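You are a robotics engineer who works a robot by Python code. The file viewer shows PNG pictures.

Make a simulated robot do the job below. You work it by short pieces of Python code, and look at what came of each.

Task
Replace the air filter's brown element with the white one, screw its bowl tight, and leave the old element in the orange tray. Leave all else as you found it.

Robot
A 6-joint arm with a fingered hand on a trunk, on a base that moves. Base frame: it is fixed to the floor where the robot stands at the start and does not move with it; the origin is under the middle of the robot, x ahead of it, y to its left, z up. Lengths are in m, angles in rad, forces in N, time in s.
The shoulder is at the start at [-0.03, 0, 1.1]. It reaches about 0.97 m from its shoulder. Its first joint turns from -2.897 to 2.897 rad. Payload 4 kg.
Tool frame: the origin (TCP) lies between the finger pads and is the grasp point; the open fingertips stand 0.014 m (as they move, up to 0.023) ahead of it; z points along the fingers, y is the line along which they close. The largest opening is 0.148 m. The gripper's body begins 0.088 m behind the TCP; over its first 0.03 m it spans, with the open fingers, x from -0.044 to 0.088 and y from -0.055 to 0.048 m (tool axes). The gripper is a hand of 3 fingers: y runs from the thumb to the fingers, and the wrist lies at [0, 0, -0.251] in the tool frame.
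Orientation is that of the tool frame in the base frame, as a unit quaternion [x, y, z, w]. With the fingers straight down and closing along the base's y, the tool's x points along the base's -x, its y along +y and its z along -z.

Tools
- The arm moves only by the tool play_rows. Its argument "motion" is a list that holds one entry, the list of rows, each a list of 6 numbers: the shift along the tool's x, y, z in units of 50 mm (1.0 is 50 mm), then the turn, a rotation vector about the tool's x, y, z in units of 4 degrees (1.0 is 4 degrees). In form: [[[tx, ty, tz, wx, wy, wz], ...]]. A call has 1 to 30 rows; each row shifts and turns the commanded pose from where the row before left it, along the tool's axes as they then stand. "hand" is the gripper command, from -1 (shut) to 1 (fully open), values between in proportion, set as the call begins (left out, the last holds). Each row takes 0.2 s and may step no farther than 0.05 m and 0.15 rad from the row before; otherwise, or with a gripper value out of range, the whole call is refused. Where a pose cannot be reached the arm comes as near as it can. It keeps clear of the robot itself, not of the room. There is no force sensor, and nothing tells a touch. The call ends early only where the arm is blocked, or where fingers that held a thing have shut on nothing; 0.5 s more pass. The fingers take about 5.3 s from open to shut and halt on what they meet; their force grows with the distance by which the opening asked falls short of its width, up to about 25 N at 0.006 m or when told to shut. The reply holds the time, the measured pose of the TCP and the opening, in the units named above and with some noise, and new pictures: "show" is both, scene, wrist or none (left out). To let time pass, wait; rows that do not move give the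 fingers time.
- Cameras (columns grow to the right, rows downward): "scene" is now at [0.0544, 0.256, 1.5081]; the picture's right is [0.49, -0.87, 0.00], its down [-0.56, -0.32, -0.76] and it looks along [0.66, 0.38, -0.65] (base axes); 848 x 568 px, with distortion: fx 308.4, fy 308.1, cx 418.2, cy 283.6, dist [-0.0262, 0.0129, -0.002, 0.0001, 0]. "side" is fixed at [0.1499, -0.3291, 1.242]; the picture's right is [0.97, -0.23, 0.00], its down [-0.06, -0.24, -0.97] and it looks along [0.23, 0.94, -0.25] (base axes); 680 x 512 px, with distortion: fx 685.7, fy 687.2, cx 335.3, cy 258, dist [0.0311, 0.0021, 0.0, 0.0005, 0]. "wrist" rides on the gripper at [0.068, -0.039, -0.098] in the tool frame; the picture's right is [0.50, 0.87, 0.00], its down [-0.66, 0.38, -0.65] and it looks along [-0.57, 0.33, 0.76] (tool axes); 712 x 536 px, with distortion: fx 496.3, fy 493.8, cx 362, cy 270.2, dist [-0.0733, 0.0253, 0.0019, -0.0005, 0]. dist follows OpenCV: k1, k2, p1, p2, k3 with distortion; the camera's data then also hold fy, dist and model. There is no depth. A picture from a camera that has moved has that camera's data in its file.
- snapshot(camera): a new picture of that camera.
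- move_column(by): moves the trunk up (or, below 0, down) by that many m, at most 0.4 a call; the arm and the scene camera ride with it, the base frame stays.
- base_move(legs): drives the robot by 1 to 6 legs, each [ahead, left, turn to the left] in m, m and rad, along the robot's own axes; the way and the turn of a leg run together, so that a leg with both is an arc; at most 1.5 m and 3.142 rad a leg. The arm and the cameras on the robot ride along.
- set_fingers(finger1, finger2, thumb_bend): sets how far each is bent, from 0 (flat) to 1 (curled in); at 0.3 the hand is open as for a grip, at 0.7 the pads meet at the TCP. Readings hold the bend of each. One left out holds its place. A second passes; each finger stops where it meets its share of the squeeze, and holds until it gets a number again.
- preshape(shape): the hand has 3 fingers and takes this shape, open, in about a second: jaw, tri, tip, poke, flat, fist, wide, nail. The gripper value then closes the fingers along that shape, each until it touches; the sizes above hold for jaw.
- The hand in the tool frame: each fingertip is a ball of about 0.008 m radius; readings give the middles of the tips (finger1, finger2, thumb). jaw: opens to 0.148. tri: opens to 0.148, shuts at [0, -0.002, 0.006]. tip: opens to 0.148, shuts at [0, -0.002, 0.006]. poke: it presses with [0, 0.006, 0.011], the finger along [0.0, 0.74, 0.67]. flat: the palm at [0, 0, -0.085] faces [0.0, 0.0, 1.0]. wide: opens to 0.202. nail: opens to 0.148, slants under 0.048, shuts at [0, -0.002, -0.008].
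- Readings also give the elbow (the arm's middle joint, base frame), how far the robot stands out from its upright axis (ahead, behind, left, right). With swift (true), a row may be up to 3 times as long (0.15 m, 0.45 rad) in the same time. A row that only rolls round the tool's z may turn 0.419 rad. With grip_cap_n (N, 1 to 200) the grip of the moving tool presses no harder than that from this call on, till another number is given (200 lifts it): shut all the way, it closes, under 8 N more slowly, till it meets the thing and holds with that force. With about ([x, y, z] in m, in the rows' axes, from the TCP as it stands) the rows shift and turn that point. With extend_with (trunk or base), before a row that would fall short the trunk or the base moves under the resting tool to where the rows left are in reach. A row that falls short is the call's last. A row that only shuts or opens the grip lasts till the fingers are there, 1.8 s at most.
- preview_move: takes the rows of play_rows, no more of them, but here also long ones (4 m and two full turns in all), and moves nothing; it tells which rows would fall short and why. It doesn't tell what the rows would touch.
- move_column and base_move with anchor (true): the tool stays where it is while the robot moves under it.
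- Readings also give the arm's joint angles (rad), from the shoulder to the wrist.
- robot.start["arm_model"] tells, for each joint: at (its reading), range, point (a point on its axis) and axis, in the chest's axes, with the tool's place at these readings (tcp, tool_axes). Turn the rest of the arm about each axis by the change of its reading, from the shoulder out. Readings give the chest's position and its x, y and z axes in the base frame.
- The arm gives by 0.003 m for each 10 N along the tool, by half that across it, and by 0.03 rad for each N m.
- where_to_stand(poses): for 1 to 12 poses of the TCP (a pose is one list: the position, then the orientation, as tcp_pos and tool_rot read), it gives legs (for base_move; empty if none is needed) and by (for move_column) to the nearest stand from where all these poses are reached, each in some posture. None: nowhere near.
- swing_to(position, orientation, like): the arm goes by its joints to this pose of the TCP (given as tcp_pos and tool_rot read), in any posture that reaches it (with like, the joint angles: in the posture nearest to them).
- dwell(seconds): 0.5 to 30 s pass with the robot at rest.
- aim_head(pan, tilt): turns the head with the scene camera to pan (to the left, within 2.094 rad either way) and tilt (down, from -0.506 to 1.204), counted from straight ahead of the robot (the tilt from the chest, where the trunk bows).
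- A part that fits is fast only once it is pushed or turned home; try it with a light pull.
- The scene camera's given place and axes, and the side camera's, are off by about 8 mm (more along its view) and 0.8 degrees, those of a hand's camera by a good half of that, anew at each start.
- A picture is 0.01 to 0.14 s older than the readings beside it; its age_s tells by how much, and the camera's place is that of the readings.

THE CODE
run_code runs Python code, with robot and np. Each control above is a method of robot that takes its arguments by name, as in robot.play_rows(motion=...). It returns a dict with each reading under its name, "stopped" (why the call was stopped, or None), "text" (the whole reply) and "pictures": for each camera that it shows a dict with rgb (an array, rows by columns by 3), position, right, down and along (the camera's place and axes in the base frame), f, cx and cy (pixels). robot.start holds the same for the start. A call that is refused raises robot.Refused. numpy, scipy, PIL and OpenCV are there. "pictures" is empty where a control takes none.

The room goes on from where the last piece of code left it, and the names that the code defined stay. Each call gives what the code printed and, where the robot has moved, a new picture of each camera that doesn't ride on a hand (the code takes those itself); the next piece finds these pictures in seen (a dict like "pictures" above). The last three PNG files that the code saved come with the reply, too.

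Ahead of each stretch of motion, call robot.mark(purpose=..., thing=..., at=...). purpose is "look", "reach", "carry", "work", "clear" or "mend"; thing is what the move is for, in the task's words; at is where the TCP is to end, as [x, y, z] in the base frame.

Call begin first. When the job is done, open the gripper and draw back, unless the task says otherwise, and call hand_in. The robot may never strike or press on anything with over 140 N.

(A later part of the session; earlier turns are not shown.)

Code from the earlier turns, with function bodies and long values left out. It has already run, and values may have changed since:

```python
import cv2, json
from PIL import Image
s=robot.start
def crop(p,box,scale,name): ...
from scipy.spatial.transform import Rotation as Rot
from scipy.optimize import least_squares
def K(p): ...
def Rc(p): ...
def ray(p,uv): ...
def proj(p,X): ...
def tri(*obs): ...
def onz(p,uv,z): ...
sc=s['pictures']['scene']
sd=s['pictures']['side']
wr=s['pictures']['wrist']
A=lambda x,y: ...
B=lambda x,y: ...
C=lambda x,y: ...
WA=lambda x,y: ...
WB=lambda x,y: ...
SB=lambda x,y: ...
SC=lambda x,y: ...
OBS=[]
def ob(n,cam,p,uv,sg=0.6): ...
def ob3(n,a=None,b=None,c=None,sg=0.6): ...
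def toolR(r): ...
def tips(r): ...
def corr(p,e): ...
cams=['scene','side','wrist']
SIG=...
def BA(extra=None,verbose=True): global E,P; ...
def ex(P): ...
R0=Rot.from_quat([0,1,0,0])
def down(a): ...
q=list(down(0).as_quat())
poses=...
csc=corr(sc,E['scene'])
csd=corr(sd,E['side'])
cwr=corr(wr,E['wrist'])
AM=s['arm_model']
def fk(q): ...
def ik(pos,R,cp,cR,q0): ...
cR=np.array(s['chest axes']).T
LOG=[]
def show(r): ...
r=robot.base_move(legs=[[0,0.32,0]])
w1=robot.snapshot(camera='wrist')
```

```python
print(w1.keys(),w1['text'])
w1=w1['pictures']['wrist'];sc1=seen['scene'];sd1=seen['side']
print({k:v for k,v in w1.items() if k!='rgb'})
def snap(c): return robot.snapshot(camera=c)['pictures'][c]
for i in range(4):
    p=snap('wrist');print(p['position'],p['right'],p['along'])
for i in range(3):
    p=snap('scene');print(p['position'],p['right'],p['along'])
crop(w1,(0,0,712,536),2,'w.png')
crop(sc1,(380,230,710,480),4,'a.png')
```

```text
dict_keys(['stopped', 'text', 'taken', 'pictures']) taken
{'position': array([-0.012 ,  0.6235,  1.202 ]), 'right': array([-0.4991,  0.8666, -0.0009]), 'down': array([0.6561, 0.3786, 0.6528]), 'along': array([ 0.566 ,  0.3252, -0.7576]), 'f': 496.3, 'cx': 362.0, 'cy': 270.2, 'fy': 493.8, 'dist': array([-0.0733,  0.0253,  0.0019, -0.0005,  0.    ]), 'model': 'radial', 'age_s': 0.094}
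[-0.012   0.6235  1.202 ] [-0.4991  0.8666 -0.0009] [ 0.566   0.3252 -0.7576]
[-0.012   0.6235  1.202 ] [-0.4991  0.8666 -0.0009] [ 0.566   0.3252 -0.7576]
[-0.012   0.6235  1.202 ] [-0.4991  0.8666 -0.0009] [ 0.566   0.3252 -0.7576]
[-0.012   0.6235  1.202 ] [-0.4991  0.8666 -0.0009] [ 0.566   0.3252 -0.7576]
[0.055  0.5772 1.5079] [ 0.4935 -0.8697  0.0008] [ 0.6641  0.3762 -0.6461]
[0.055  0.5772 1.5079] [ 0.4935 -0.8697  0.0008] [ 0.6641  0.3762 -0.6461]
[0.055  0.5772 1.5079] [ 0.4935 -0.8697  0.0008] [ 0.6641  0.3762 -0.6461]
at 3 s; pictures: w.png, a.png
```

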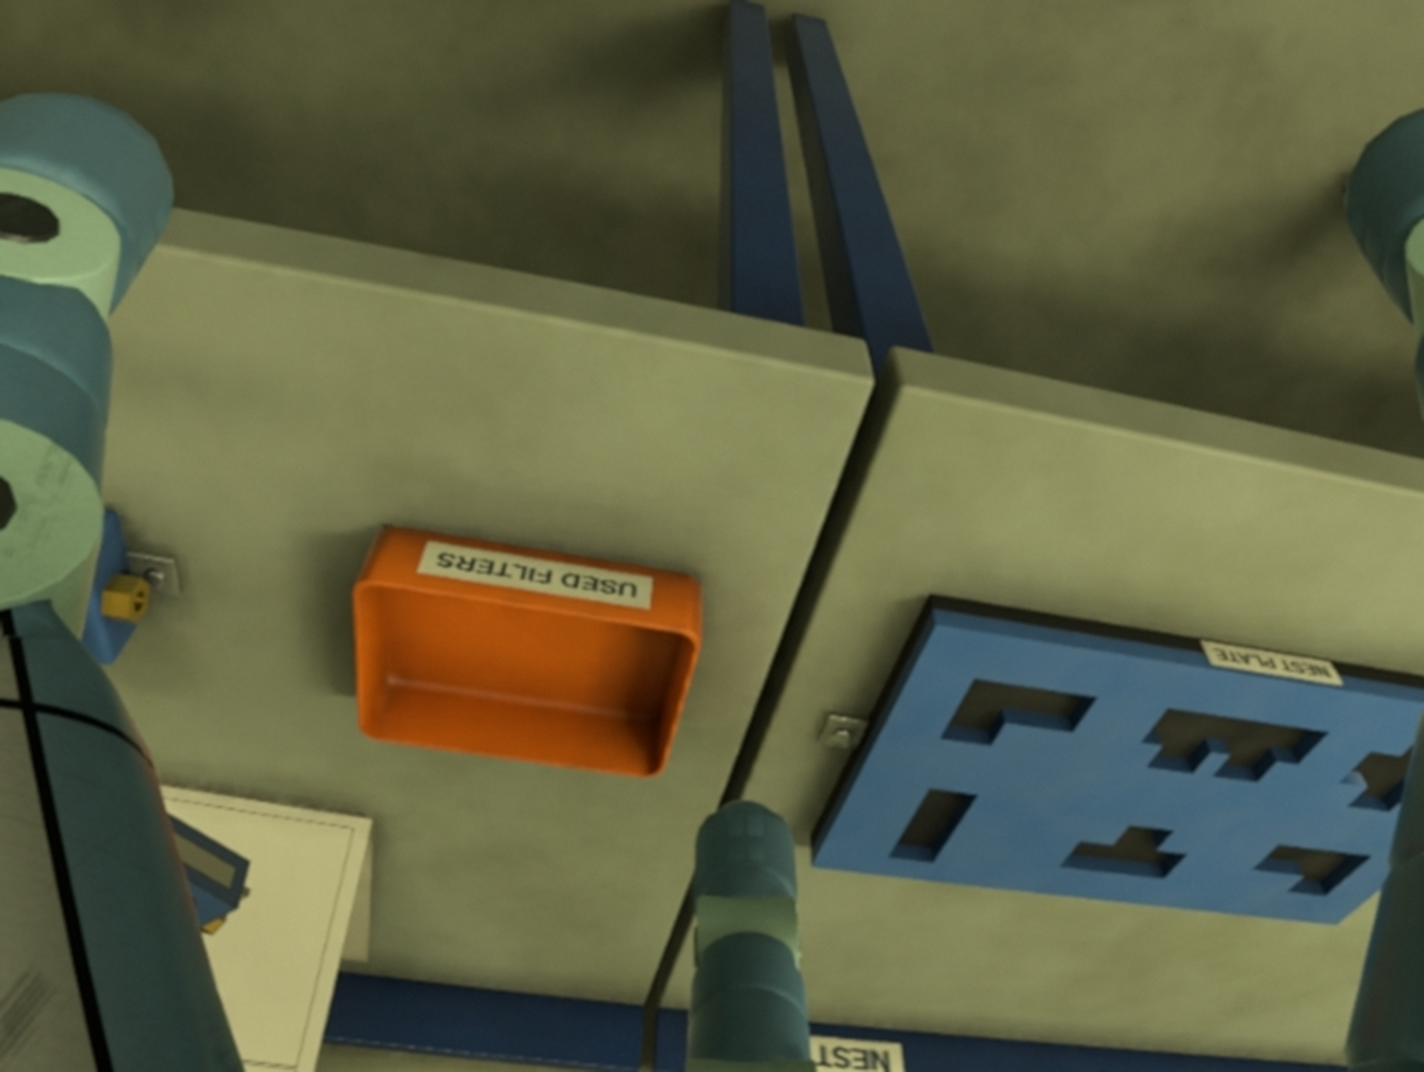

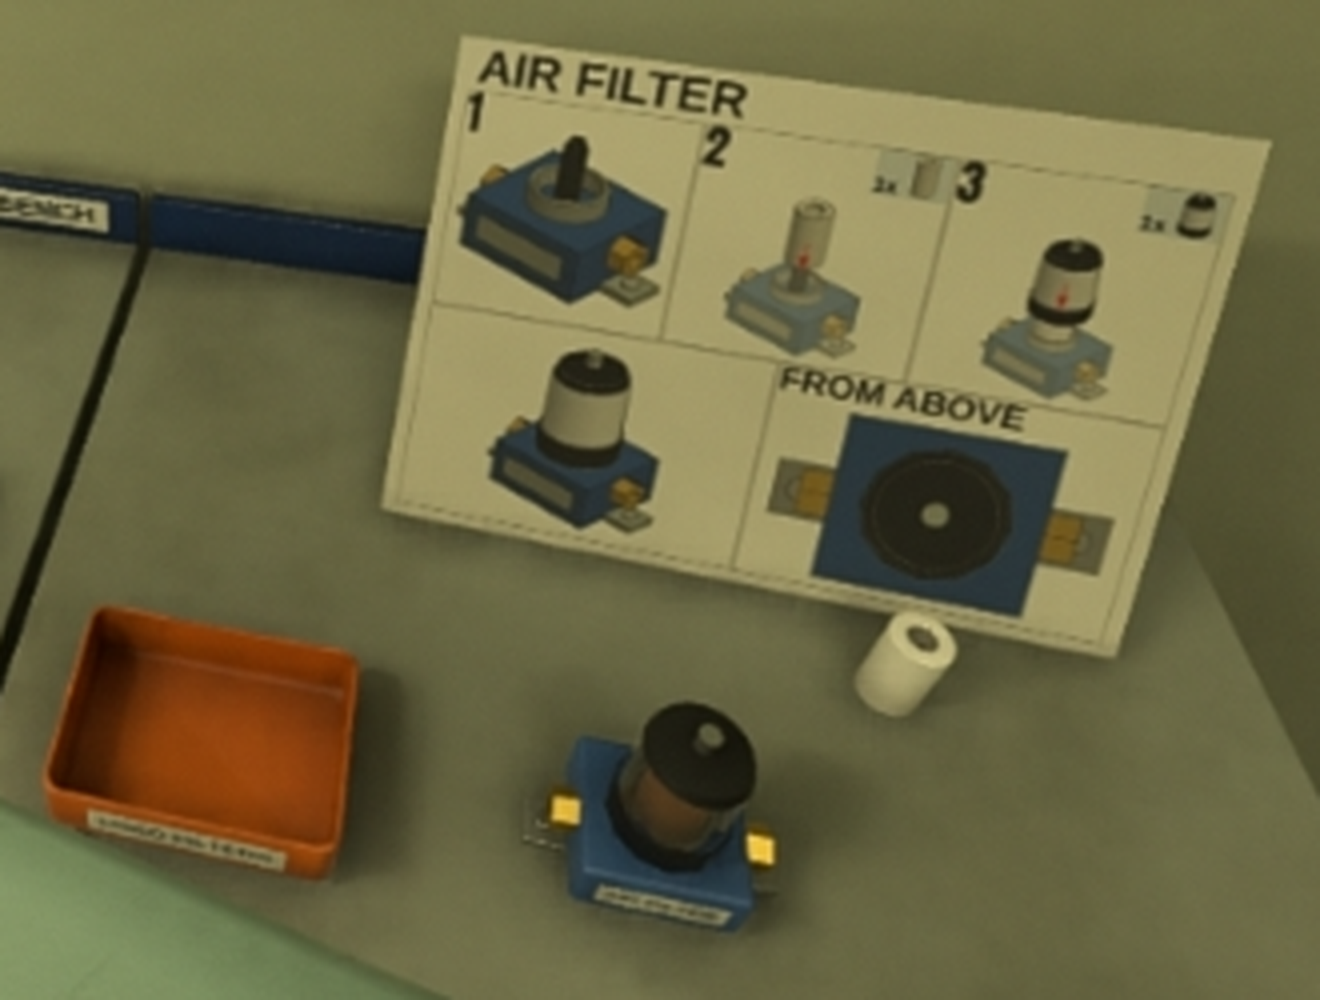

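```python
A1=lambda x,y:(380+x/4-.5,230+y/4-.5)
H=lambda x,y:(x/2-.5,y/2-.5)
for n,uv in dict(nub=(711,736),white=(924,637),sTL=(462,35),sBL=(381,507),sBR=(1115,658),sdot=(935,515),sq1=(850,412),sq2=(1068,451),sq3=(1021,617),u1=(87,809),u2=(287,855),l1=(595,885),l2=(734,913)).items(): ob(n,'scene',sc1,A1(*uv))
for n,uv in dict(t1=(47,780),t2=(334,845),t3=(357,658),t4=(100,607)).items(): ob(n,'scene',sc1,A1(*uv),1.2)
for n,uv in dict(sBL=(372,819),u1=(651,609),u2=(417,573),u3=(428,541),bc=(874,381),plate=(813,865)).items(): ob(n,'wrist',w1,H(*uv),0.7)
for n,uv in dict(t1=(697,637),t2=(359,585),t3=(365,736),t4=(659,772)).items(): ob(n,'wrist',w1,H(*uv),1.5)
BA(ex)
# tool pose from the hand camera's given pose
al=np.arccos(0.7558)
M=np.array([[.5,np.sqrt(.75),0],[-np.cos(al)*np.sqrt(.75),np.cos(al)*.5,-np.sin(al)],[-np.sin(al)*np.sqrt(.75),np.sin(al)*.5,np.cos(al)]]).T
mp=np.array([0.068,-0.0392,-0.0975])
def toolpose(p):
    R=Rot.from_matrix(Rc(p)@M.T);return np.array(p['position'])-R.apply(mp),R
def rollof(R,near=0):
    d=(R0.inv()*R).as_matrix();a=np.arctan2(d[1,0],d[0,0]);return a+2*np.pi*np.round((near-a)/(2*np.pi))
for p in (wr,w1):
    t,R=toolpose(p);print(t,R.as_quat())
CMD=dict(p=toolpose(w1)[0],R=toolpose(w1)[1],a=rollof(toolpose(w1)[1]))
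def rows_for(way):
    p,R=CMD['p'],CMD['R'];rows=[]
    for pn,an in way:
        Rn=down(an);pn=np.array(pn,float)
        rows.append([float(x) for x in np.r_[R.inv().apply(pn-p)/.05,(R.inv()*Rn).as_rotvec()/np.radians(4)]]);p,R=pn,Rn
    return rows
def line(p1,a1,n,p0=None,a0=None,ease=False):
    p0=CMD['p'] if p0 is None else np.array(p0,float);a0=CMD['a'] if a0 is None else a0
    u=np.arange(1,n+1)/n
    if ease: u=0.5*u+0.5*(3*u**2-2*u**3)
    return [(p0+(np.array(p1)-p0)*t,a0+(a1-a0)*t) for t in u]
def play(way,**kw):
    global last,W
    r=robot.play_rows(motion=[rows_for(way)],show='wrist',**kw)
    CMD.update(p=np.array(way[-1][0],float),R=down(way[-1][1]),a=way[-1][1])
    last=r;W=r['pictures']['wrist'];t,R=toolpose(W);LOG.append(r)
    print('t',r['time_s'],'stop',r['stopped'],'cmd',CMD['p'],'%.3f'%CMD['a'],'| err mm',np.round((t-CMD['p'])*1e3,1),'rollerr %.4f'%(rollof(R,CMD['a'])-CMD['a']),'tilt',R.as_matrix()[:2,2],'| tcp',r['tcp_pos'],'w',r['grip_width'],r['bend'],'q7',r['joint angles'][6])
    if r['stopped']: print(r['text'])
    return r
way=line([P['nub'][0],P['nub'][1],1.04],3.9,28)
print(robot.preview_move(motion=[rows_for(way)])['text'])
```

```text
scene [ 0.001   0.0007 -0.0095  0.0018 -0.018  -0.0007] [0.0029 0.0033 0.0039 0.0048 0.0031 0.0023]
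side [ 0.0015 -0.0043 -0.0004  0.0077  0.0044  0.0012] [0.0035 0.0037 0.0038 0.0034 0.0033 0.0043]
wrist [ 0.0005 -0.001   0.0033  0.0051  0.0008 -0.0046] [0.0025 0.0025 0.0036 0.0041 0.0027 0.0018]
bc [0.1384 0.7789 0.8572] [0.0034 0.0029 0.0038]
l1 [0.3626 0.5156 0.8846] [0.0033 0.003  0.0036]
l2 [0.3809 0.4568 0.8848] [0.0033 0.003  0.0036]
l3 [0.3806 0.4572 0.8685] [0.0034 0.003  0.0036]
l4 [0.3622 0.5151 0.8685] [0.0034 0.0031 0.0037]
nub [0.4066 0.4971 0.9748] [0.0032 0.0029 0.0036]
plate [0.4184 0.9334 0.879 ] [0.0041 0.0034 0.0043]
sBL [0.5327 0.6963 0.8634] [0.0035 0.0032 0.0041]
sBR [0.6445 0.2901 0.8634] [0.0037 0.0032 0.0041]
sTL [0.6779 0.7358 1.1233] [0.0038 0.0034 0.0046]
sdot [0.6449 0.4044 0.9194] [0.0036 0.0032 0.0042]
sq1 [0.6552 0.4663 0.9631] [0.0035 0.0032 0.0042]
sq2 [0.6852 0.3561 0.9631] [0.0036 0.0032 0.0042]
sq3 [0.6352 0.3424 0.8752] [0.0036 0.0032 0.0042]
t1 [0.2654 0.7702 0.8976] [0.0036 0.0031 0.0039]
t2 [0.3091 0.6322 0.8976] [0.0035 0.003  0.0037]
t3 [0.407  0.6639 0.8989] [0.0036 0.0032 0.0039]
t4 [0.363  0.8021 0.8974] [0.0038 0.0033 0.0041]
u1 [0.2679 0.7481 0.8893] [0.0033 0.0028 0.0036]
u2 [0.2985 0.6523 0.8895] [0.0033 0.0029 0.0036]
u3 [0.2983 0.6521 0.8693] [0.0033 0.0029 0.0036]
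white [0.5595 0.401  0.9131] [0.0034 0.0031 0.004 ]
big [] cost 19.029025491391923
[0.0553 0.3414 1.1045] [-0.0003  1.     -0.0004  0.0002]
[0.0559 0.6624 1.1043] [ 0.0005  1.     -0.0011 -0.0009]
every row is in reach
fingertips at the last pose, as now bent (base frame): [[0.43, 0.417, 1.035], [0.327, 0.514, 1.035], [0.463, 0.555, 1.035]]
at 3 s; pictures: scene, side
```

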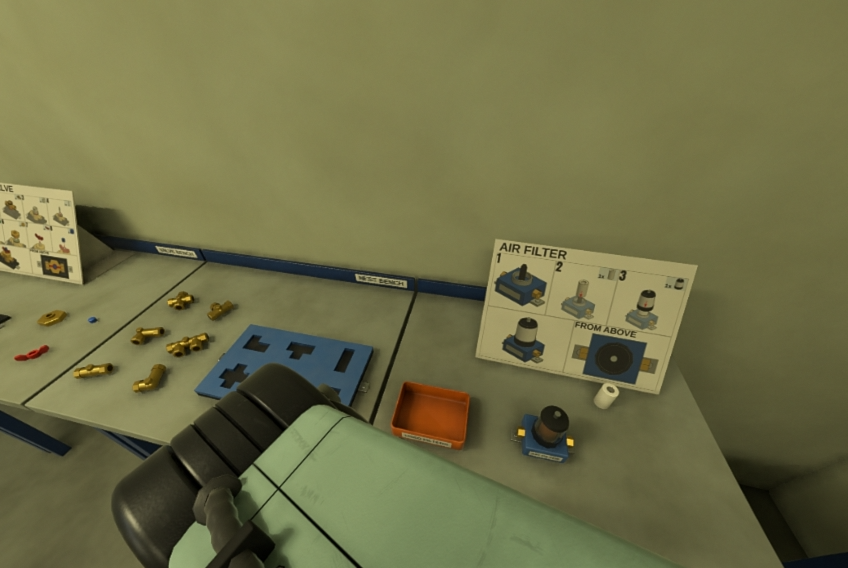

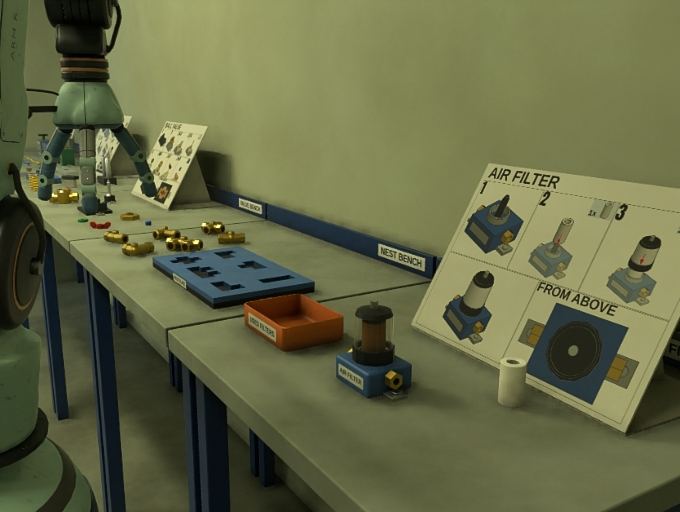

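```python
import re
def pv(rows):
    r=robot.preview_move(motion=[rows]);m=re.search(r'base frame\): (\[\[.*?\]\])',r['text'])
    return (np.array(json.loads(m.group(1))) if m else None),r['text']
for rows in ([[0,0,0,0,0,0]],[[0,0,0,0,0,0]],[[-10,0,0,0,0,0]],[[-8,0,0,0,0,0],[0,-14,0,0,0,0]],[[0,5,0,0,0,0],[0,0,5,0,0,0]]):
    t,x=pv(rows);print(rows,x,None if t is None else t.mean(0))
```

```text
[[0, 0, 0, 0, 0, 0]] every row is in reach
fingertips at the last pose, as now bent (base frame): [[-0.015, 0.702, 1.099], [0.127, 0.702, 1.099], [0.056, 0.579, 1.099]] [0.056 0.661 1.099]
[[0, 0, 0, 0, 0, 0]] every row is in reach
fingertips at the last pose, as now bent (base frame): [[-0.015, 0.702, 1.099], [0.127, 0.702, 1.099], [0.056, 0.579, 1.099]] [0.056 0.661 1.099]
[[-10, 0, 0, 0, 0, 0]] would fall short: row 1 (row 1: the arm would meet the robot's body; short by 0.489 m and 0.0 rad; another posture of the arm reaches the last pose; with extend_with the robot looks for a place from which the rows are in reach)
fingertips at the last pose, as now bent (base frame): [[0.485, 0.701, 1.099], [0.627, 0.701, 1.099], [0.556, 0.578, 1.099]] [0.556 0.66  1.099]
[[-8, 0, 0, 0, 0, 0], [0, -14, 0, 0, 0, 0]] would fall short: row 1, 2 (row 1: the arm would meet the robot's body; short by 0.389 m and 0.0 rad; another posture of the arm reaches the last pose; with extend_with the robot looks for a place from which the rows are in reach)
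fingertips at the last pose, as now bent (base frame): [[0.384, 0.001, 1.099], [0.526, 0.001, 1.099], [0.454, -0.122, 1.099]] [ 0.4547 -0.04    1.099 ]
[[0, 5, 0, 0, 0, 0], [0, 0, 5, 0, 0, 0]] would fall short: row 1, 2 (row 1: the arm would meet the robot's body; short by 0.249 m and 0.0 rad; another posture of the arm reaches the last pose; with extend_with the robot looks for a place from which the rows are in reach)
fingertips at the last pose, as now bent (base frame): [[-0.015, 0.952, 0.849], [0.127, 0.952, 0.849], [0.056, 0.829, 0.849]] [0.056 0.911 0.849]
at 3 s; pictures: scene, side
```

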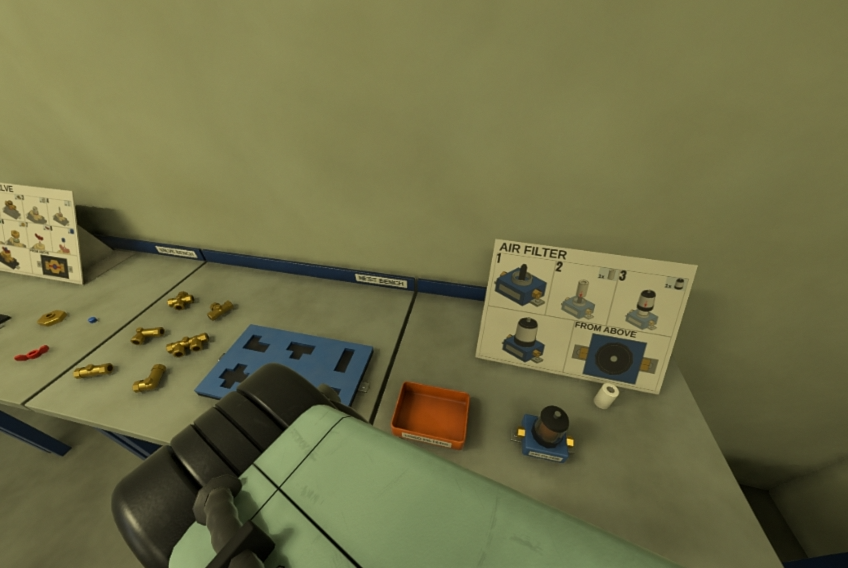

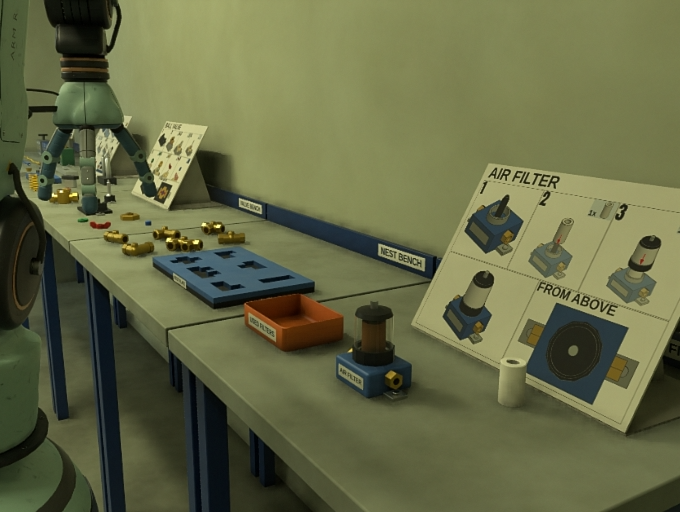

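```python
CMD.update(p=np.array([0.0561,0.6610,1.1046]),a=0.002,R=down(0.002))
F=P['nub'][:2].copy()
wayA=line([0.345,0.526,1.045],2.1,15)
wayB=line([F[0],F[1],1.015],3.95,13,p0=wayA[-1][0],a0=2.1)
t,x=pv(rows_for(wayA+wayB));print(x)
if x.startswith('every'):
    robot.mark(purpose='reach',thing="air filter's bowl",at=[float(F[0]),float(F[1]),0.945])
    play(wayA,hand=0.3);w2=W;sc2=snap('scene');sd2=snap('side')
    if not last['stopped']:
        play(wayB);w3=W;print(last['text'])
        crop(w2,(0,0,712,536),2,'a.png');crop(w3,(0,0,712,536),2,'b.png')
```

```text
every row is in reach
fingertips at the last pose, as now bent (base frame): [[0.426, 0.418, 1.009], [0.328, 0.52, 1.009], [0.465, 0.554, 1.009]]
t 6.7 stop None cmd [0.345 0.526 1.045] 2.100 | err mm [ 1.   0.7 -1.1] rollerr 0.0015 tilt [-0.0017  0.0031] | tcp [0.345, 0.5255, 1.0439] w 0.0954 [0.44, 0.44, 0.44] q7 1.121
t 9.7 stop None cmd [0.4066 0.4971 1.015 ] 3.950 | err mm [ 1.7 -0.4 -0.1] rollerr -0.0009 tilt [-0.0022  0.0005] | tcp [0.4084, 0.4972, 1.0145] w 0.0954 [0.44, 0.44, 0.44] q7 2.826
time_s: 9.7
tcp_pos: [0.4084, 0.4972, 1.0145]
tool_rot: [0.92, -0.392, -0.001, 0.001]
grip_width: 0.0954
shape: jaw
bend: [0.44, 0.44, 0.44]
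fingertips: [[0.048, 0.029, 0.0067], [-0.0483, 0.0281, 0.0063], [-0.0001, -0.0562, 0.0065]]
joint angles: [-0.412, 0.225, 0.0, 1.829, -0.073, 0.951, 2.826]
elbow: [0.1338, 0.366, 1.4353]
joints allow a turn about the tool's z of: [0.175, -5.76]
trunk travel left (down, up): [-0.252, 0.065]
robot x, y, heading: [0.0012, 0.3164, -0.002]
stands out: [0.512, 0.292, 0.381, 0.26]
chest position: [-0.0601, 0.3191, 1.1058]
chest axes: [[0.9883, -0.0015, -0.1527], [0.0016, 1.0, 0.0], [0.1527, -0.0002, 0.9883]]
head pan, tilt: [0.518, 0.702]
at 10 s; pictures: scene, side, a.png, b.png
```

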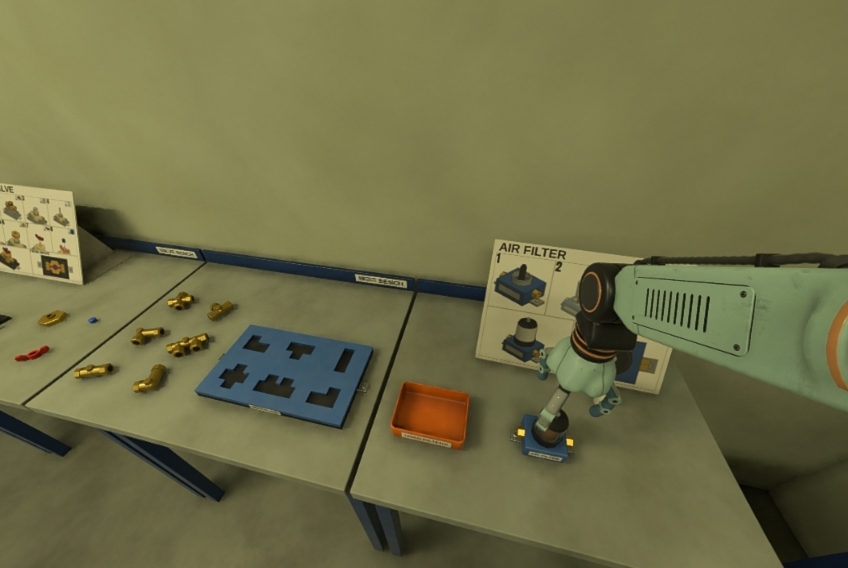

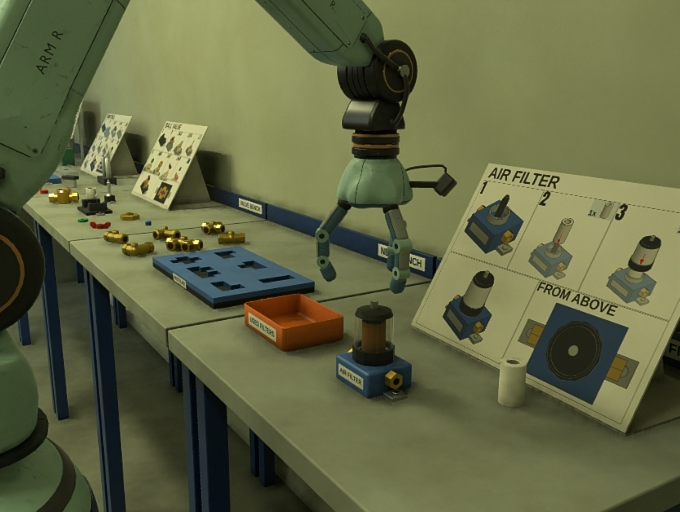

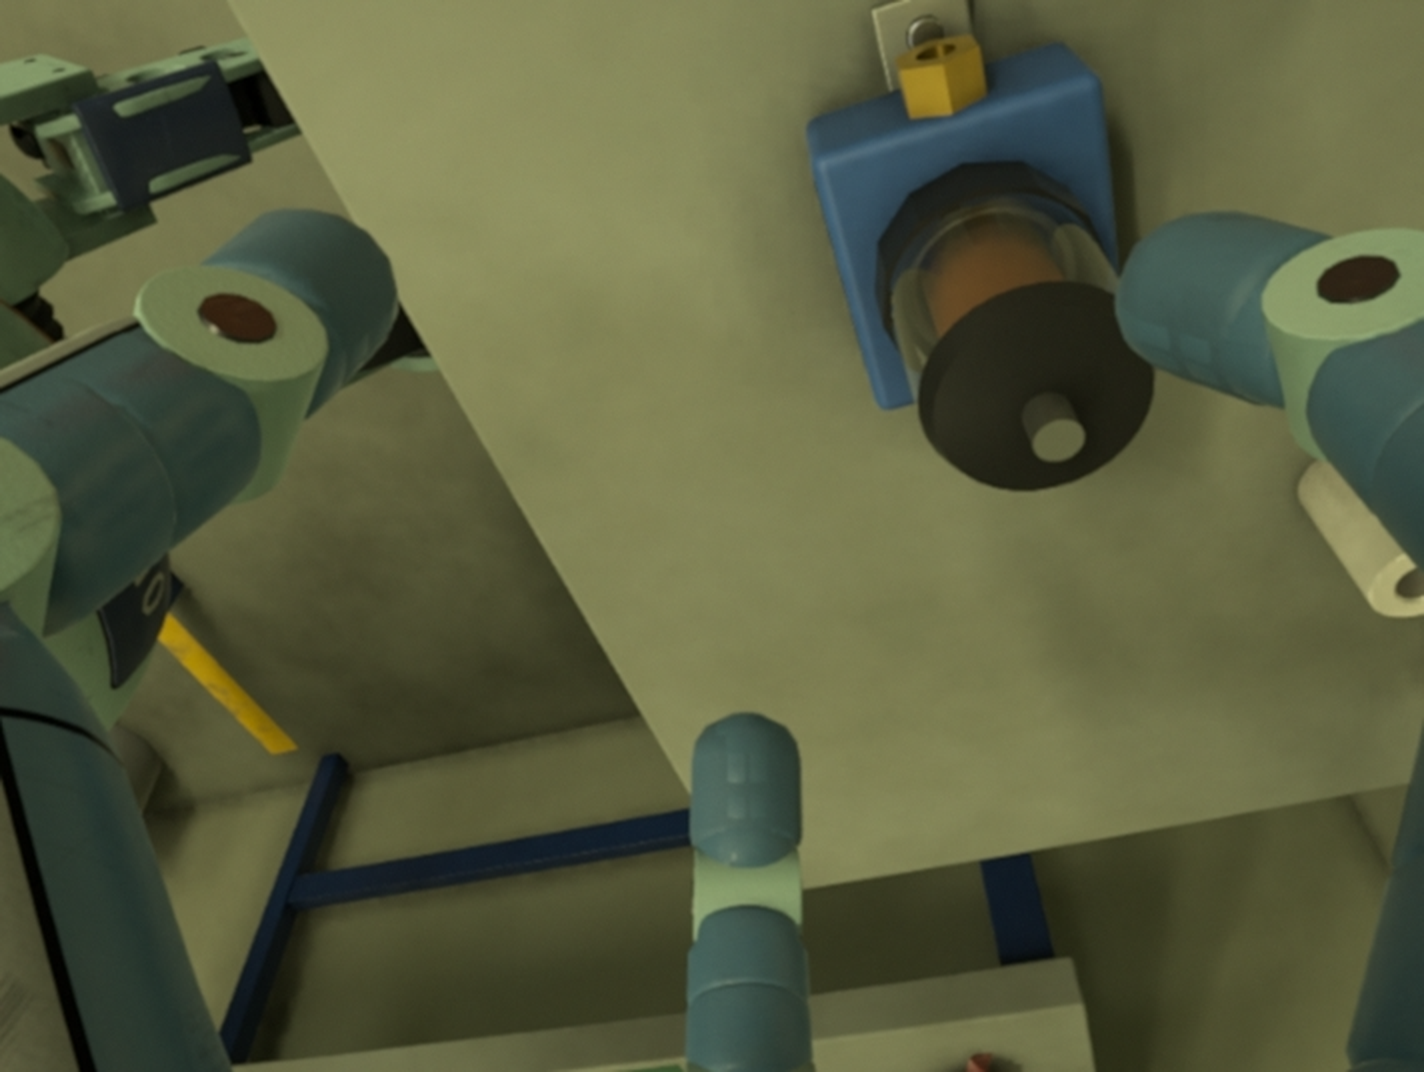

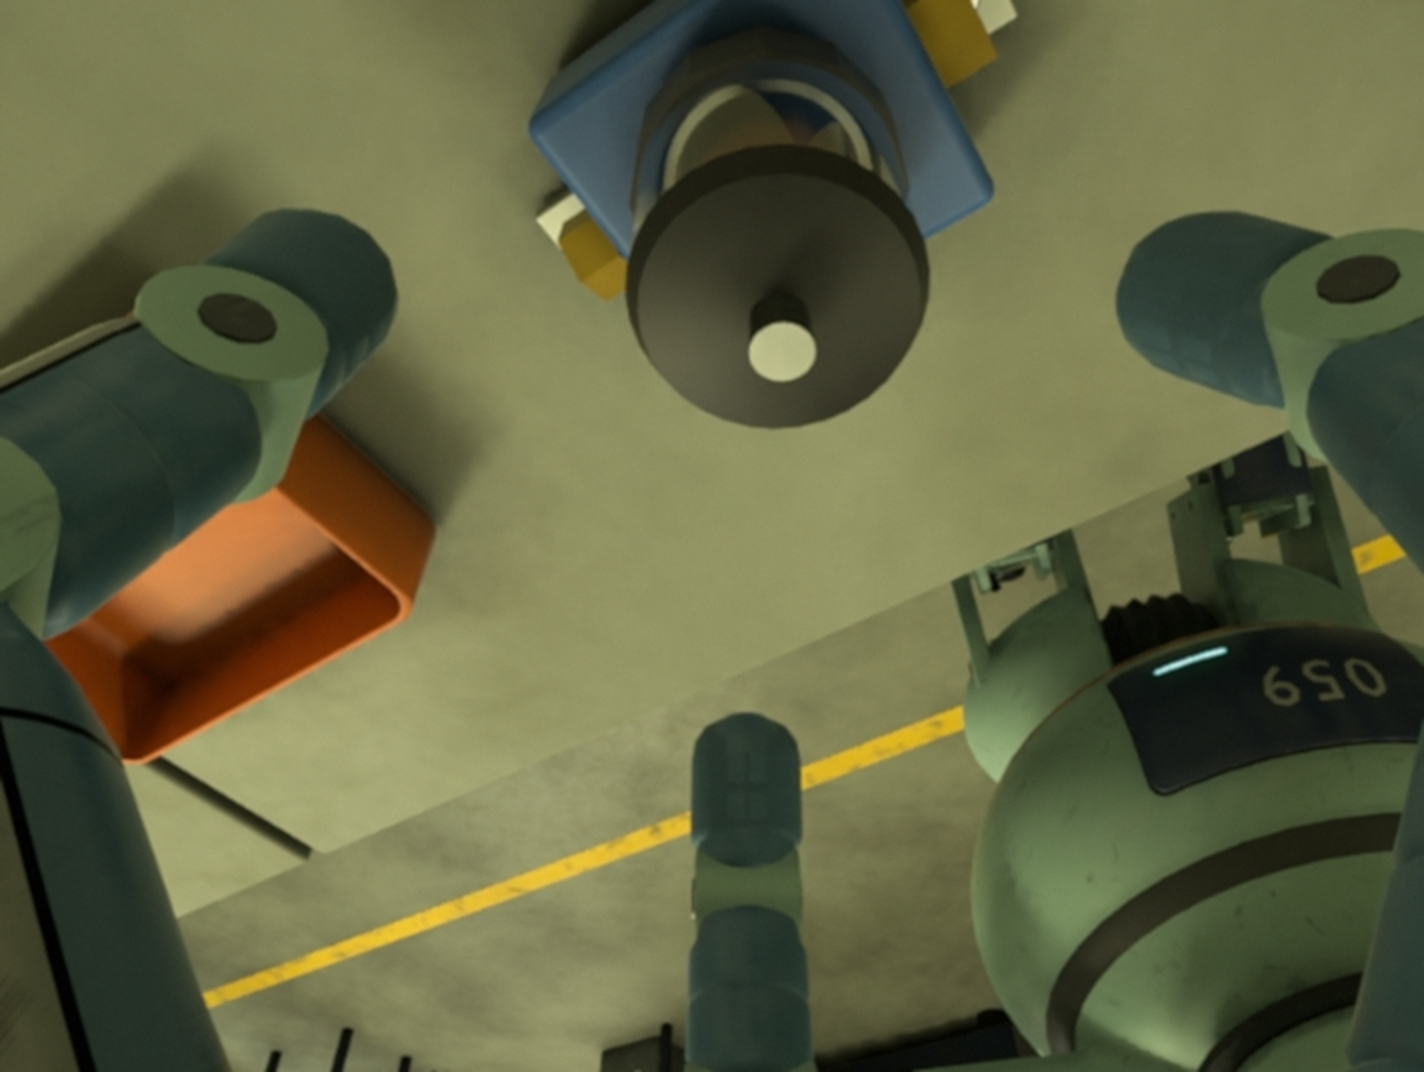

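```python
from scipy.ndimage import map_coordinates, gaussian_filter
def refine(p,pts,nrm,span=3.0):
    im=gaussian_filter(p['rgb'].astype(float),(0.7,0.7,0));out=[]
    ts=np.arange(-span,span+.01,.1)
    for u,n in zip(pts,nrm):
        n=np.array(n,float)/np.linalg.norm(n);tv=np.array([-n[1],n[0]]);prof=0
        for k in(-1,0,1):
            xy=np.array(u)+ts[:,None]*n+k*tv
            prof=prof+np.stack([map_coordinates(im[...,c],[xy[:,1],xy[:,0]],order=1,mode='nearest') for c in range(3)],1)
        g=np.linalg.norm(np.gradient(gaussian_filter(prof,(5,0),mode='nearest'),axis=0),axis=1);out.append(np.array(u)+ts[g.argmax()]*n)
    return np.array(out)
def refc(p,pts,c,span=2.5):
    pts=np.array([H(*x) for x in pts]);return refine(p,pts,pts-np.array(H(*c)),span)
def wcam(p,pos,a,e=None):
    R=down(a).as_matrix();q=dict(p);q['position']=np.array(pos)+R@mp;q['right'],q['down'],q['along']=(R@M).T
    return q if e is None else corr(q,e)
TC=dict(wr);TC['position']=mp;TC['right'],TC['down'],TC['along']=M.T
def tipc(i,w,z):
    r=w/2+0.0083;an=np.radians([30,150,270][i]);return np.array([r*np.cos(an),r*np.sin(an),z])
SIL=[(tipc(2,.0954,.0065),refc(w3,[(295,209),(325,211),(352,222),(378,243),(392,268),(397,295)],(310,295))),
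(tipc(0,.0954,.0065),refc(w3,[(1117,300),(1121,272),(1135,247),(1160,226),(1190,214),(1222,212)],(1205,298))),
(tipc(1,.0954,.0065),refc(w3,[(693,765),(698,742),(712,724),(745,713),(778,722),(795,743)],(746,768))),
(tipc(2,.1476,.0057),refc(w1,[(55,93),(95,99),(130,117),(158,148),(172,185)],(60,190))),
(tipc(0,.1476,.0057),refc(w1,[(1347,195),(1355,165),(1378,138),(1410,116)],(1460,195))),
(tipc(1,.1476,.0057),refc(w1,[(697,845),(704,824),(755,802),(775,812),(790,830),(795,850)],(746,850)))]
def silres(e,rt):
    q=corr(TC,e);r=[]
    for c,pts in SIL:
        for uv in pts:
            o,d=ray(q,uv);r.append(np.linalg.norm(np.cross(c-o,d))-rt)
    return np.array(r)
o=least_squares(lambda x:np.r_[silres(x[:6],x[6])/.0002,x[:6]/SIG['wrist']],np.r_[np.zeros(6),.008],x_scale=.001)
print(o.x,np.sqrt(np.diag(np.linalg.inv(o.jac.T@o.jac))),np.round(silres(o.x[:6],o.x[6])*1e3,2));ew=o.x[:6];rt=o.x[6]
def circ_c(p,c,r):
    an=np.linspace(0,2*np.pi,24,endpoint=False);pts=refc(p,[(c[0]+r*np.cos(t),c[1]+r*np.sin(t)) for t in an],c)
    return cv2.fitEllipse(pts.astype(np.float32))
n2=circ_c(w2,(1058,438),25);n3=circ_c(w3,(782,351),32);print(n2,n3)
c2=wcam(w2,[0.345,0.526,1.045],2.1);c3=wcam(w3,CMD['p'],3.95)
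print('cmd poses',tri((corr(c2,ew),n2[0]),(corr(c3,ew),n3[0])))
print('given poses',tri((corr(w2,ew),n2[0]),(corr(w3,ew),n3[0])))
cp0=np.array([-0.0594,0.3201,1.1049]);cR0=Rot.from_rotvec([0,0,-.002]).as_matrix()@cR
def fkw(r):
    p,R=fk(r['joint angles']);return cp0+cR0@p,Rot.from_matrix(cR0@R)
for r in LOG: 
    t,R=fkw(r);print(t,rollof(R,2),R.as_matrix()[:2,2])
```

```text
[-0.003  -0.0018  0.0042  0.0067 -0.0048 -0.0044  0.0089] [0.0006 0.0003 0.0002 0.0014 0.0037 0.0017 0.0001] [ 0.16 -0.16 -0.33 -0.45 -0.52 -0.53 -0.44 -0.57 -0.14 -0.1   0.03  0.36
  0.07  0.11 -0.3  -0.72 -0.64 -0.18 -0.07  0.14  0.42  0.57  0.61  0.13
  0.33  0.29  0.09  0.15  0.45  0.47  0.18  0.57  0.03]
((528.7376098632812, 219.23236083984375), (21.544404983520508, 26.516035079956055), 67.83213806152344) ((390.7376403808594, 175.3646697998047), (29.577096939086914, 33.37771987915039), 83.15636444091797)
cmd poses (array([0.4071, 0.4917, 0.9762]), [0.0002, 0.0002])
given poses (array([0.408 , 0.4918, 0.9742]), [0.0002, 0.0002])
[0.0566 0.6614 1.1054] 0.0038393704151856722 [0.0004 0.0018]
[0.346  0.5268 1.0441] 2.102250417116116 [0.     0.0025]
[0.4072 0.4971 1.0144] 3.948614903912603 [-0.0032  0.0007]
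at 10 s; pictures: none, as the robot has not moved
```

```python
def blend(p,pos,a,k=0.5):
    t,R=toolpose(p);Rd=down(a);R=(Rd*Rot.from_rotvec(k*(Rd.inv()*R).as_rotvec())).as_matrix();t=np.array(pos)*(1-k)+k*t
    q=dict(p);q['position']=t+R@mp;q['right'],q['down'],q['along']=(R@M).T;return q
b2=blend(w2,[0.345,0.526,1.045],2.1,.7);b3=blend(w3,CMD['p'],3.95,.7)
ob('nub','wrist',b2,n2[0],1.5);ob('nub','wrist',b3,n3[0],2)
ob('bc','wrist',b3,H(307,858),1.2);ob('white','wrist',b2,H(1417,581),2.0)
def BA2(verbose=True):
    global E,P
    names=sorted({o[0] for o in OBS})
    X0=[P[n] if n in P else tri(*[(o[2],o[3]) for o in OBS if o[0]==n])[0] for n in names]
    def un(x): return {c:x[6*i:6*i+6] for i,c in enumerate(cams)},dict(zip(names,x[18:].reshape(-1,3)))
    def f(x):
        E,P=un(x);r=[]
        for n,c,p,uv,sg in OBS: r+=list((proj(corr(p,E[c]),P[n])[0]-uv)/(np.hypot(sg,1.0) if c!='side' and sg<1.4 else sg))
        for c in cams: r+=list(E[c]/SIG[c])
        r+=ex(P)+list(silres(E['wrist'],0.0088)/.001)
        return np.array(r)
    o=least_squares(f,np.r_[np.ravel([E[c] for c in cams]),np.ravel(X0)],x_scale=0.001,max_nfev=8)
    E,P=un(o.x);sd_=np.sqrt(np.diag(np.linalg.inv(o.jac.T@o.jac)))
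    for i,c in enumerate(cams):print(c,E[c],sd_[6*i:6*i+6])
    for i,n in enumerate(names):
        if n in('nub','white','bc','sBL','sBR','t1','t2','t3','t4','l1','l3','post'):print(n,P[n],sd_[18+3*i:21+3*i])
    r=f(o.x);print('big',[(ob_[0],ob_[1],np.round(r[2*i:2*i+2],1)) for i,ob_ in enumerate(OBS) if np.abs(r[2*i:2*i+2]).max()>1.5],'cost',o.cost)
BA2()
def over(p,circles,box,scale,name=None,pts=(),gain=1.0):
    im=Image.fromarray(p['rgb']).crop(box);im=np.array(im.resize((int(im.width*scale),int(im.height*scale)),Image.LANCZOS))
    im=(255*(im/255.)**(1/gain)).astype(np.uint8)
    an=np.linspace(0,2*np.pi,48,endpoint=False)
    for (x,y,z,r) in circles:
        for uv in proj(p,np.c_[x+r*np.cos(an),y+r*np.sin(an),z+0*an]):
            cv2.circle(im,tuple(int(round(v)) for v in (uv+.5-box[:2])*scale-.5),1,(255,0,255),-1)
    for X in pts:
        cv2.circle(im,tuple(int(round(v)) for v in (proj(p,X)[0]+.5-box[:2])*scale-.5),4,(255,0,0),-1)
    if name: Image.fromarray(im).save(name)
    return im
F=P['nub'][:2].copy();zn=P['nub'][2]
cs=[(*F,zn,.005),(*F,zn-.014,.0255),(*F,zn-.063,.028),(*F,zn-.080,.028),(*P['white'],.0155),(*P['white'][:2],P['white'][2]-.052,.0155)]
over(corr(seen['side'],E['side']),cs,(300,230,540,420),6,'a.png',pts=tips(last),gain=1.4)
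_=over(corr(b2,E['wrist']),cs,(380,0,712,320),4,'b.png',gain=1.4)
```

```text
scene [ 0.0031  0.0004 -0.0095  0.0011 -0.0158 -0.0005] [0.0027 0.0034 0.0019 0.0045 0.0034 0.0026]
side [ 0.0028 -0.0038 -0.0014  0.0075  0.0056  0.0015] [0.0032 0.0031 0.0029 0.0031 0.0032 0.003 ]
wrist [-0.0041 -0.0022  0.0043  0.0023  0.0024 -0.0035] [0.0004 0.0004 0.0006 0.002  0.0015 0.0015]
bc [0.1411 0.7772 0.8573] [0.0009 0.0011 0.0015]
l1 [0.3641 0.512  0.8849] [0.001  0.0013 0.0012]
l3 [0.3822 0.4539 0.8691] [0.0012 0.0017 0.0015]
nub [0.4077 0.492  0.9754] [0.0004 0.0005 0.0008]
sBL [0.5347 0.6931 0.8638] [0.0015 0.0015 0.0015]
sBR [0.6457 0.2869 0.8638] [0.0017 0.0013 0.0016]
t1 [0.2671 0.7667 0.8979] [0.0015 0.0017 0.0019]
t2 [0.3107 0.629  0.8978] [0.0014 0.0012 0.0016]
t3 [0.4088 0.6609 0.8989] [0.0017 0.0014 0.0017]
t4 [0.3648 0.7987 0.8974] [0.0019 0.0019 0.002 ]
white [0.56   0.3969 0.914 ] [0.0011 0.001  0.0013]
big [('bc', 'wrist', array([ 2.9, -1.4]))] cost 27.23797992706808
at 10 s; pictures: a.png, b.png
```

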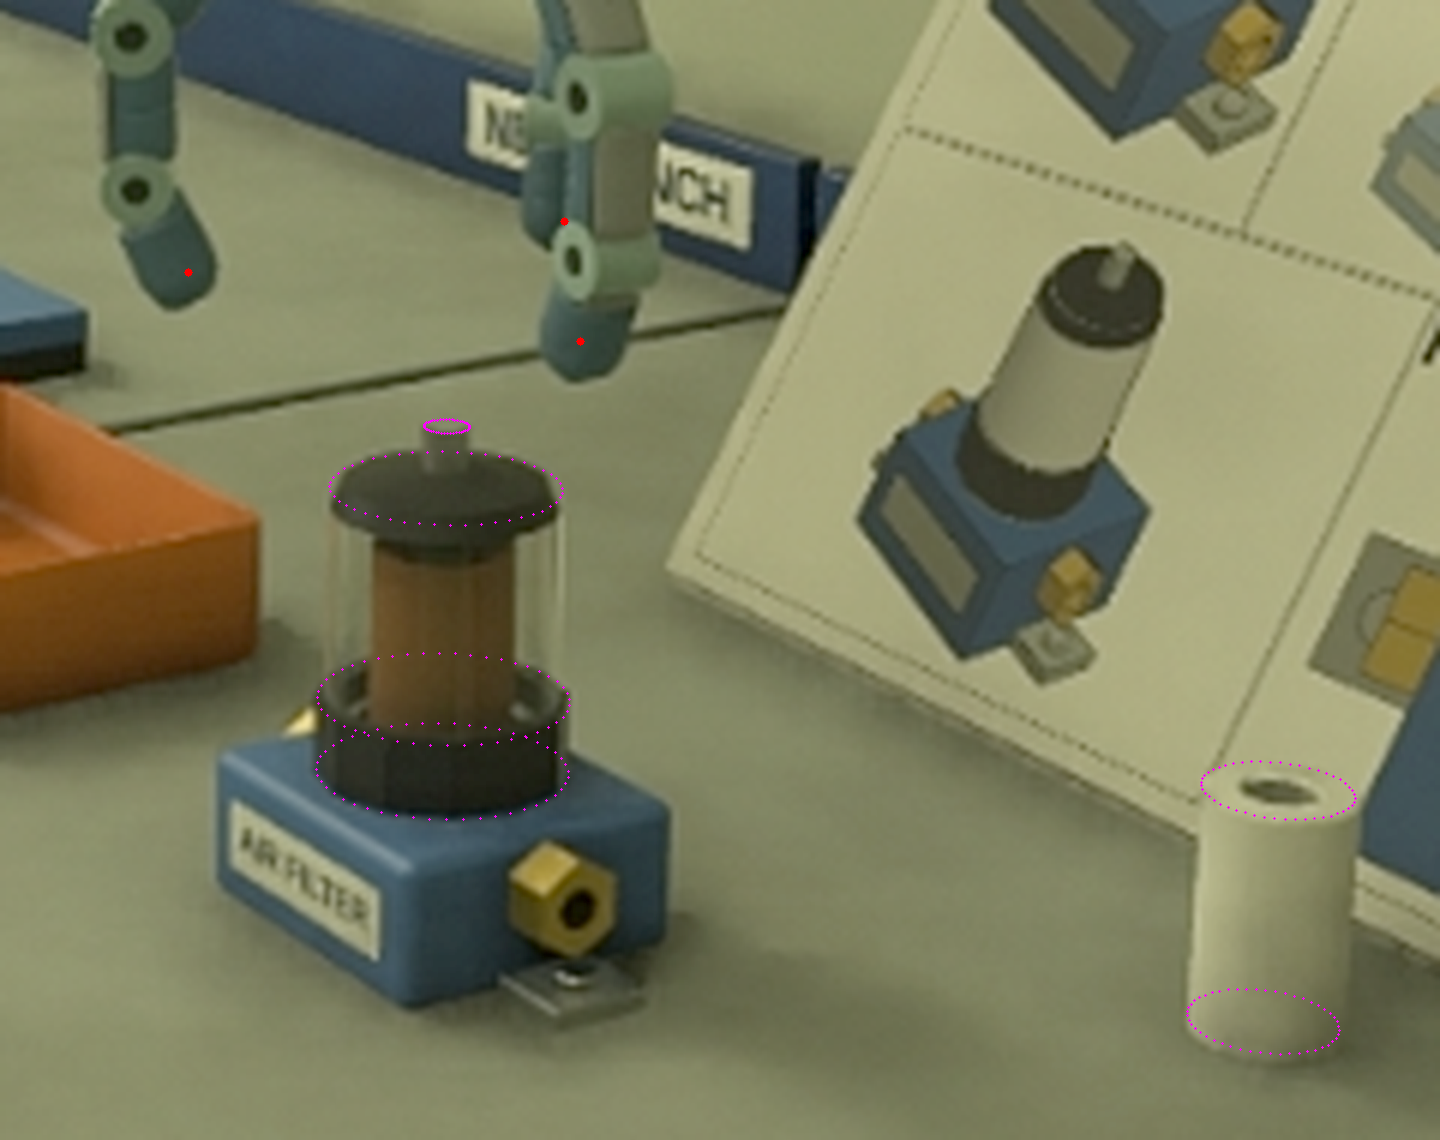

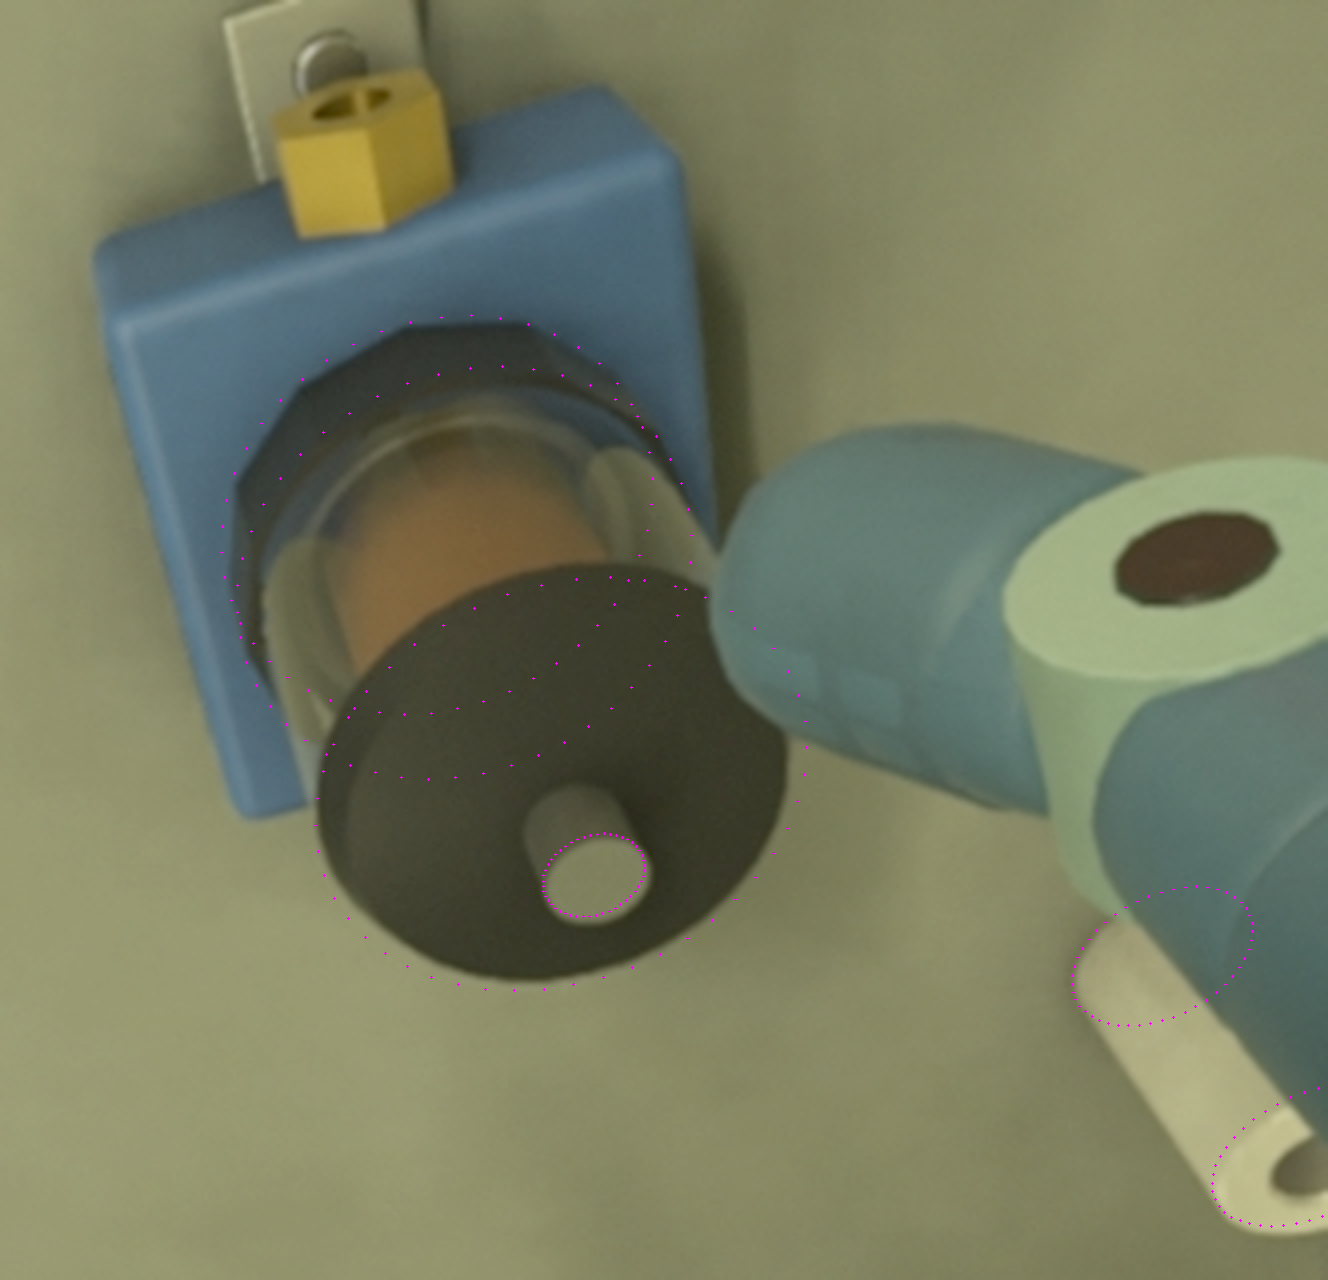

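```python
hv=lambda w: float(2*w/0.148-1)
FC=np.array([0.4068,0.4920]);ZG=0.938
play(line([*FC,ZG],4.02,7,ease=True),hand=hv(0.068));w4=W
TW=corr(TC,E['wrist'])
_=over(TW,[(0,0,ZG-.0004-zn,.0052),(0,0,ZG-.0004-zn+.016,.025)],(0,0,712,536),2,'a.png',pts=last['fingertips'],gain=1.3)
crop(snap('side'),(300,230,460,420),6,'b.png')
```

```text
t 11.5 stop None cmd [0.4068 0.492  0.938 ] 4.020 | err mm [ 0.2  0.4 -0.2] rollerr -0.0058 tilt [0.0019 0.0055] | tcp [0.4078, 0.4928, 0.9375] w 0.0671 [0.52, 0.52, 0.52] q7 2.889
at 11 s; pictures: scene, side, a.png, b.png
```

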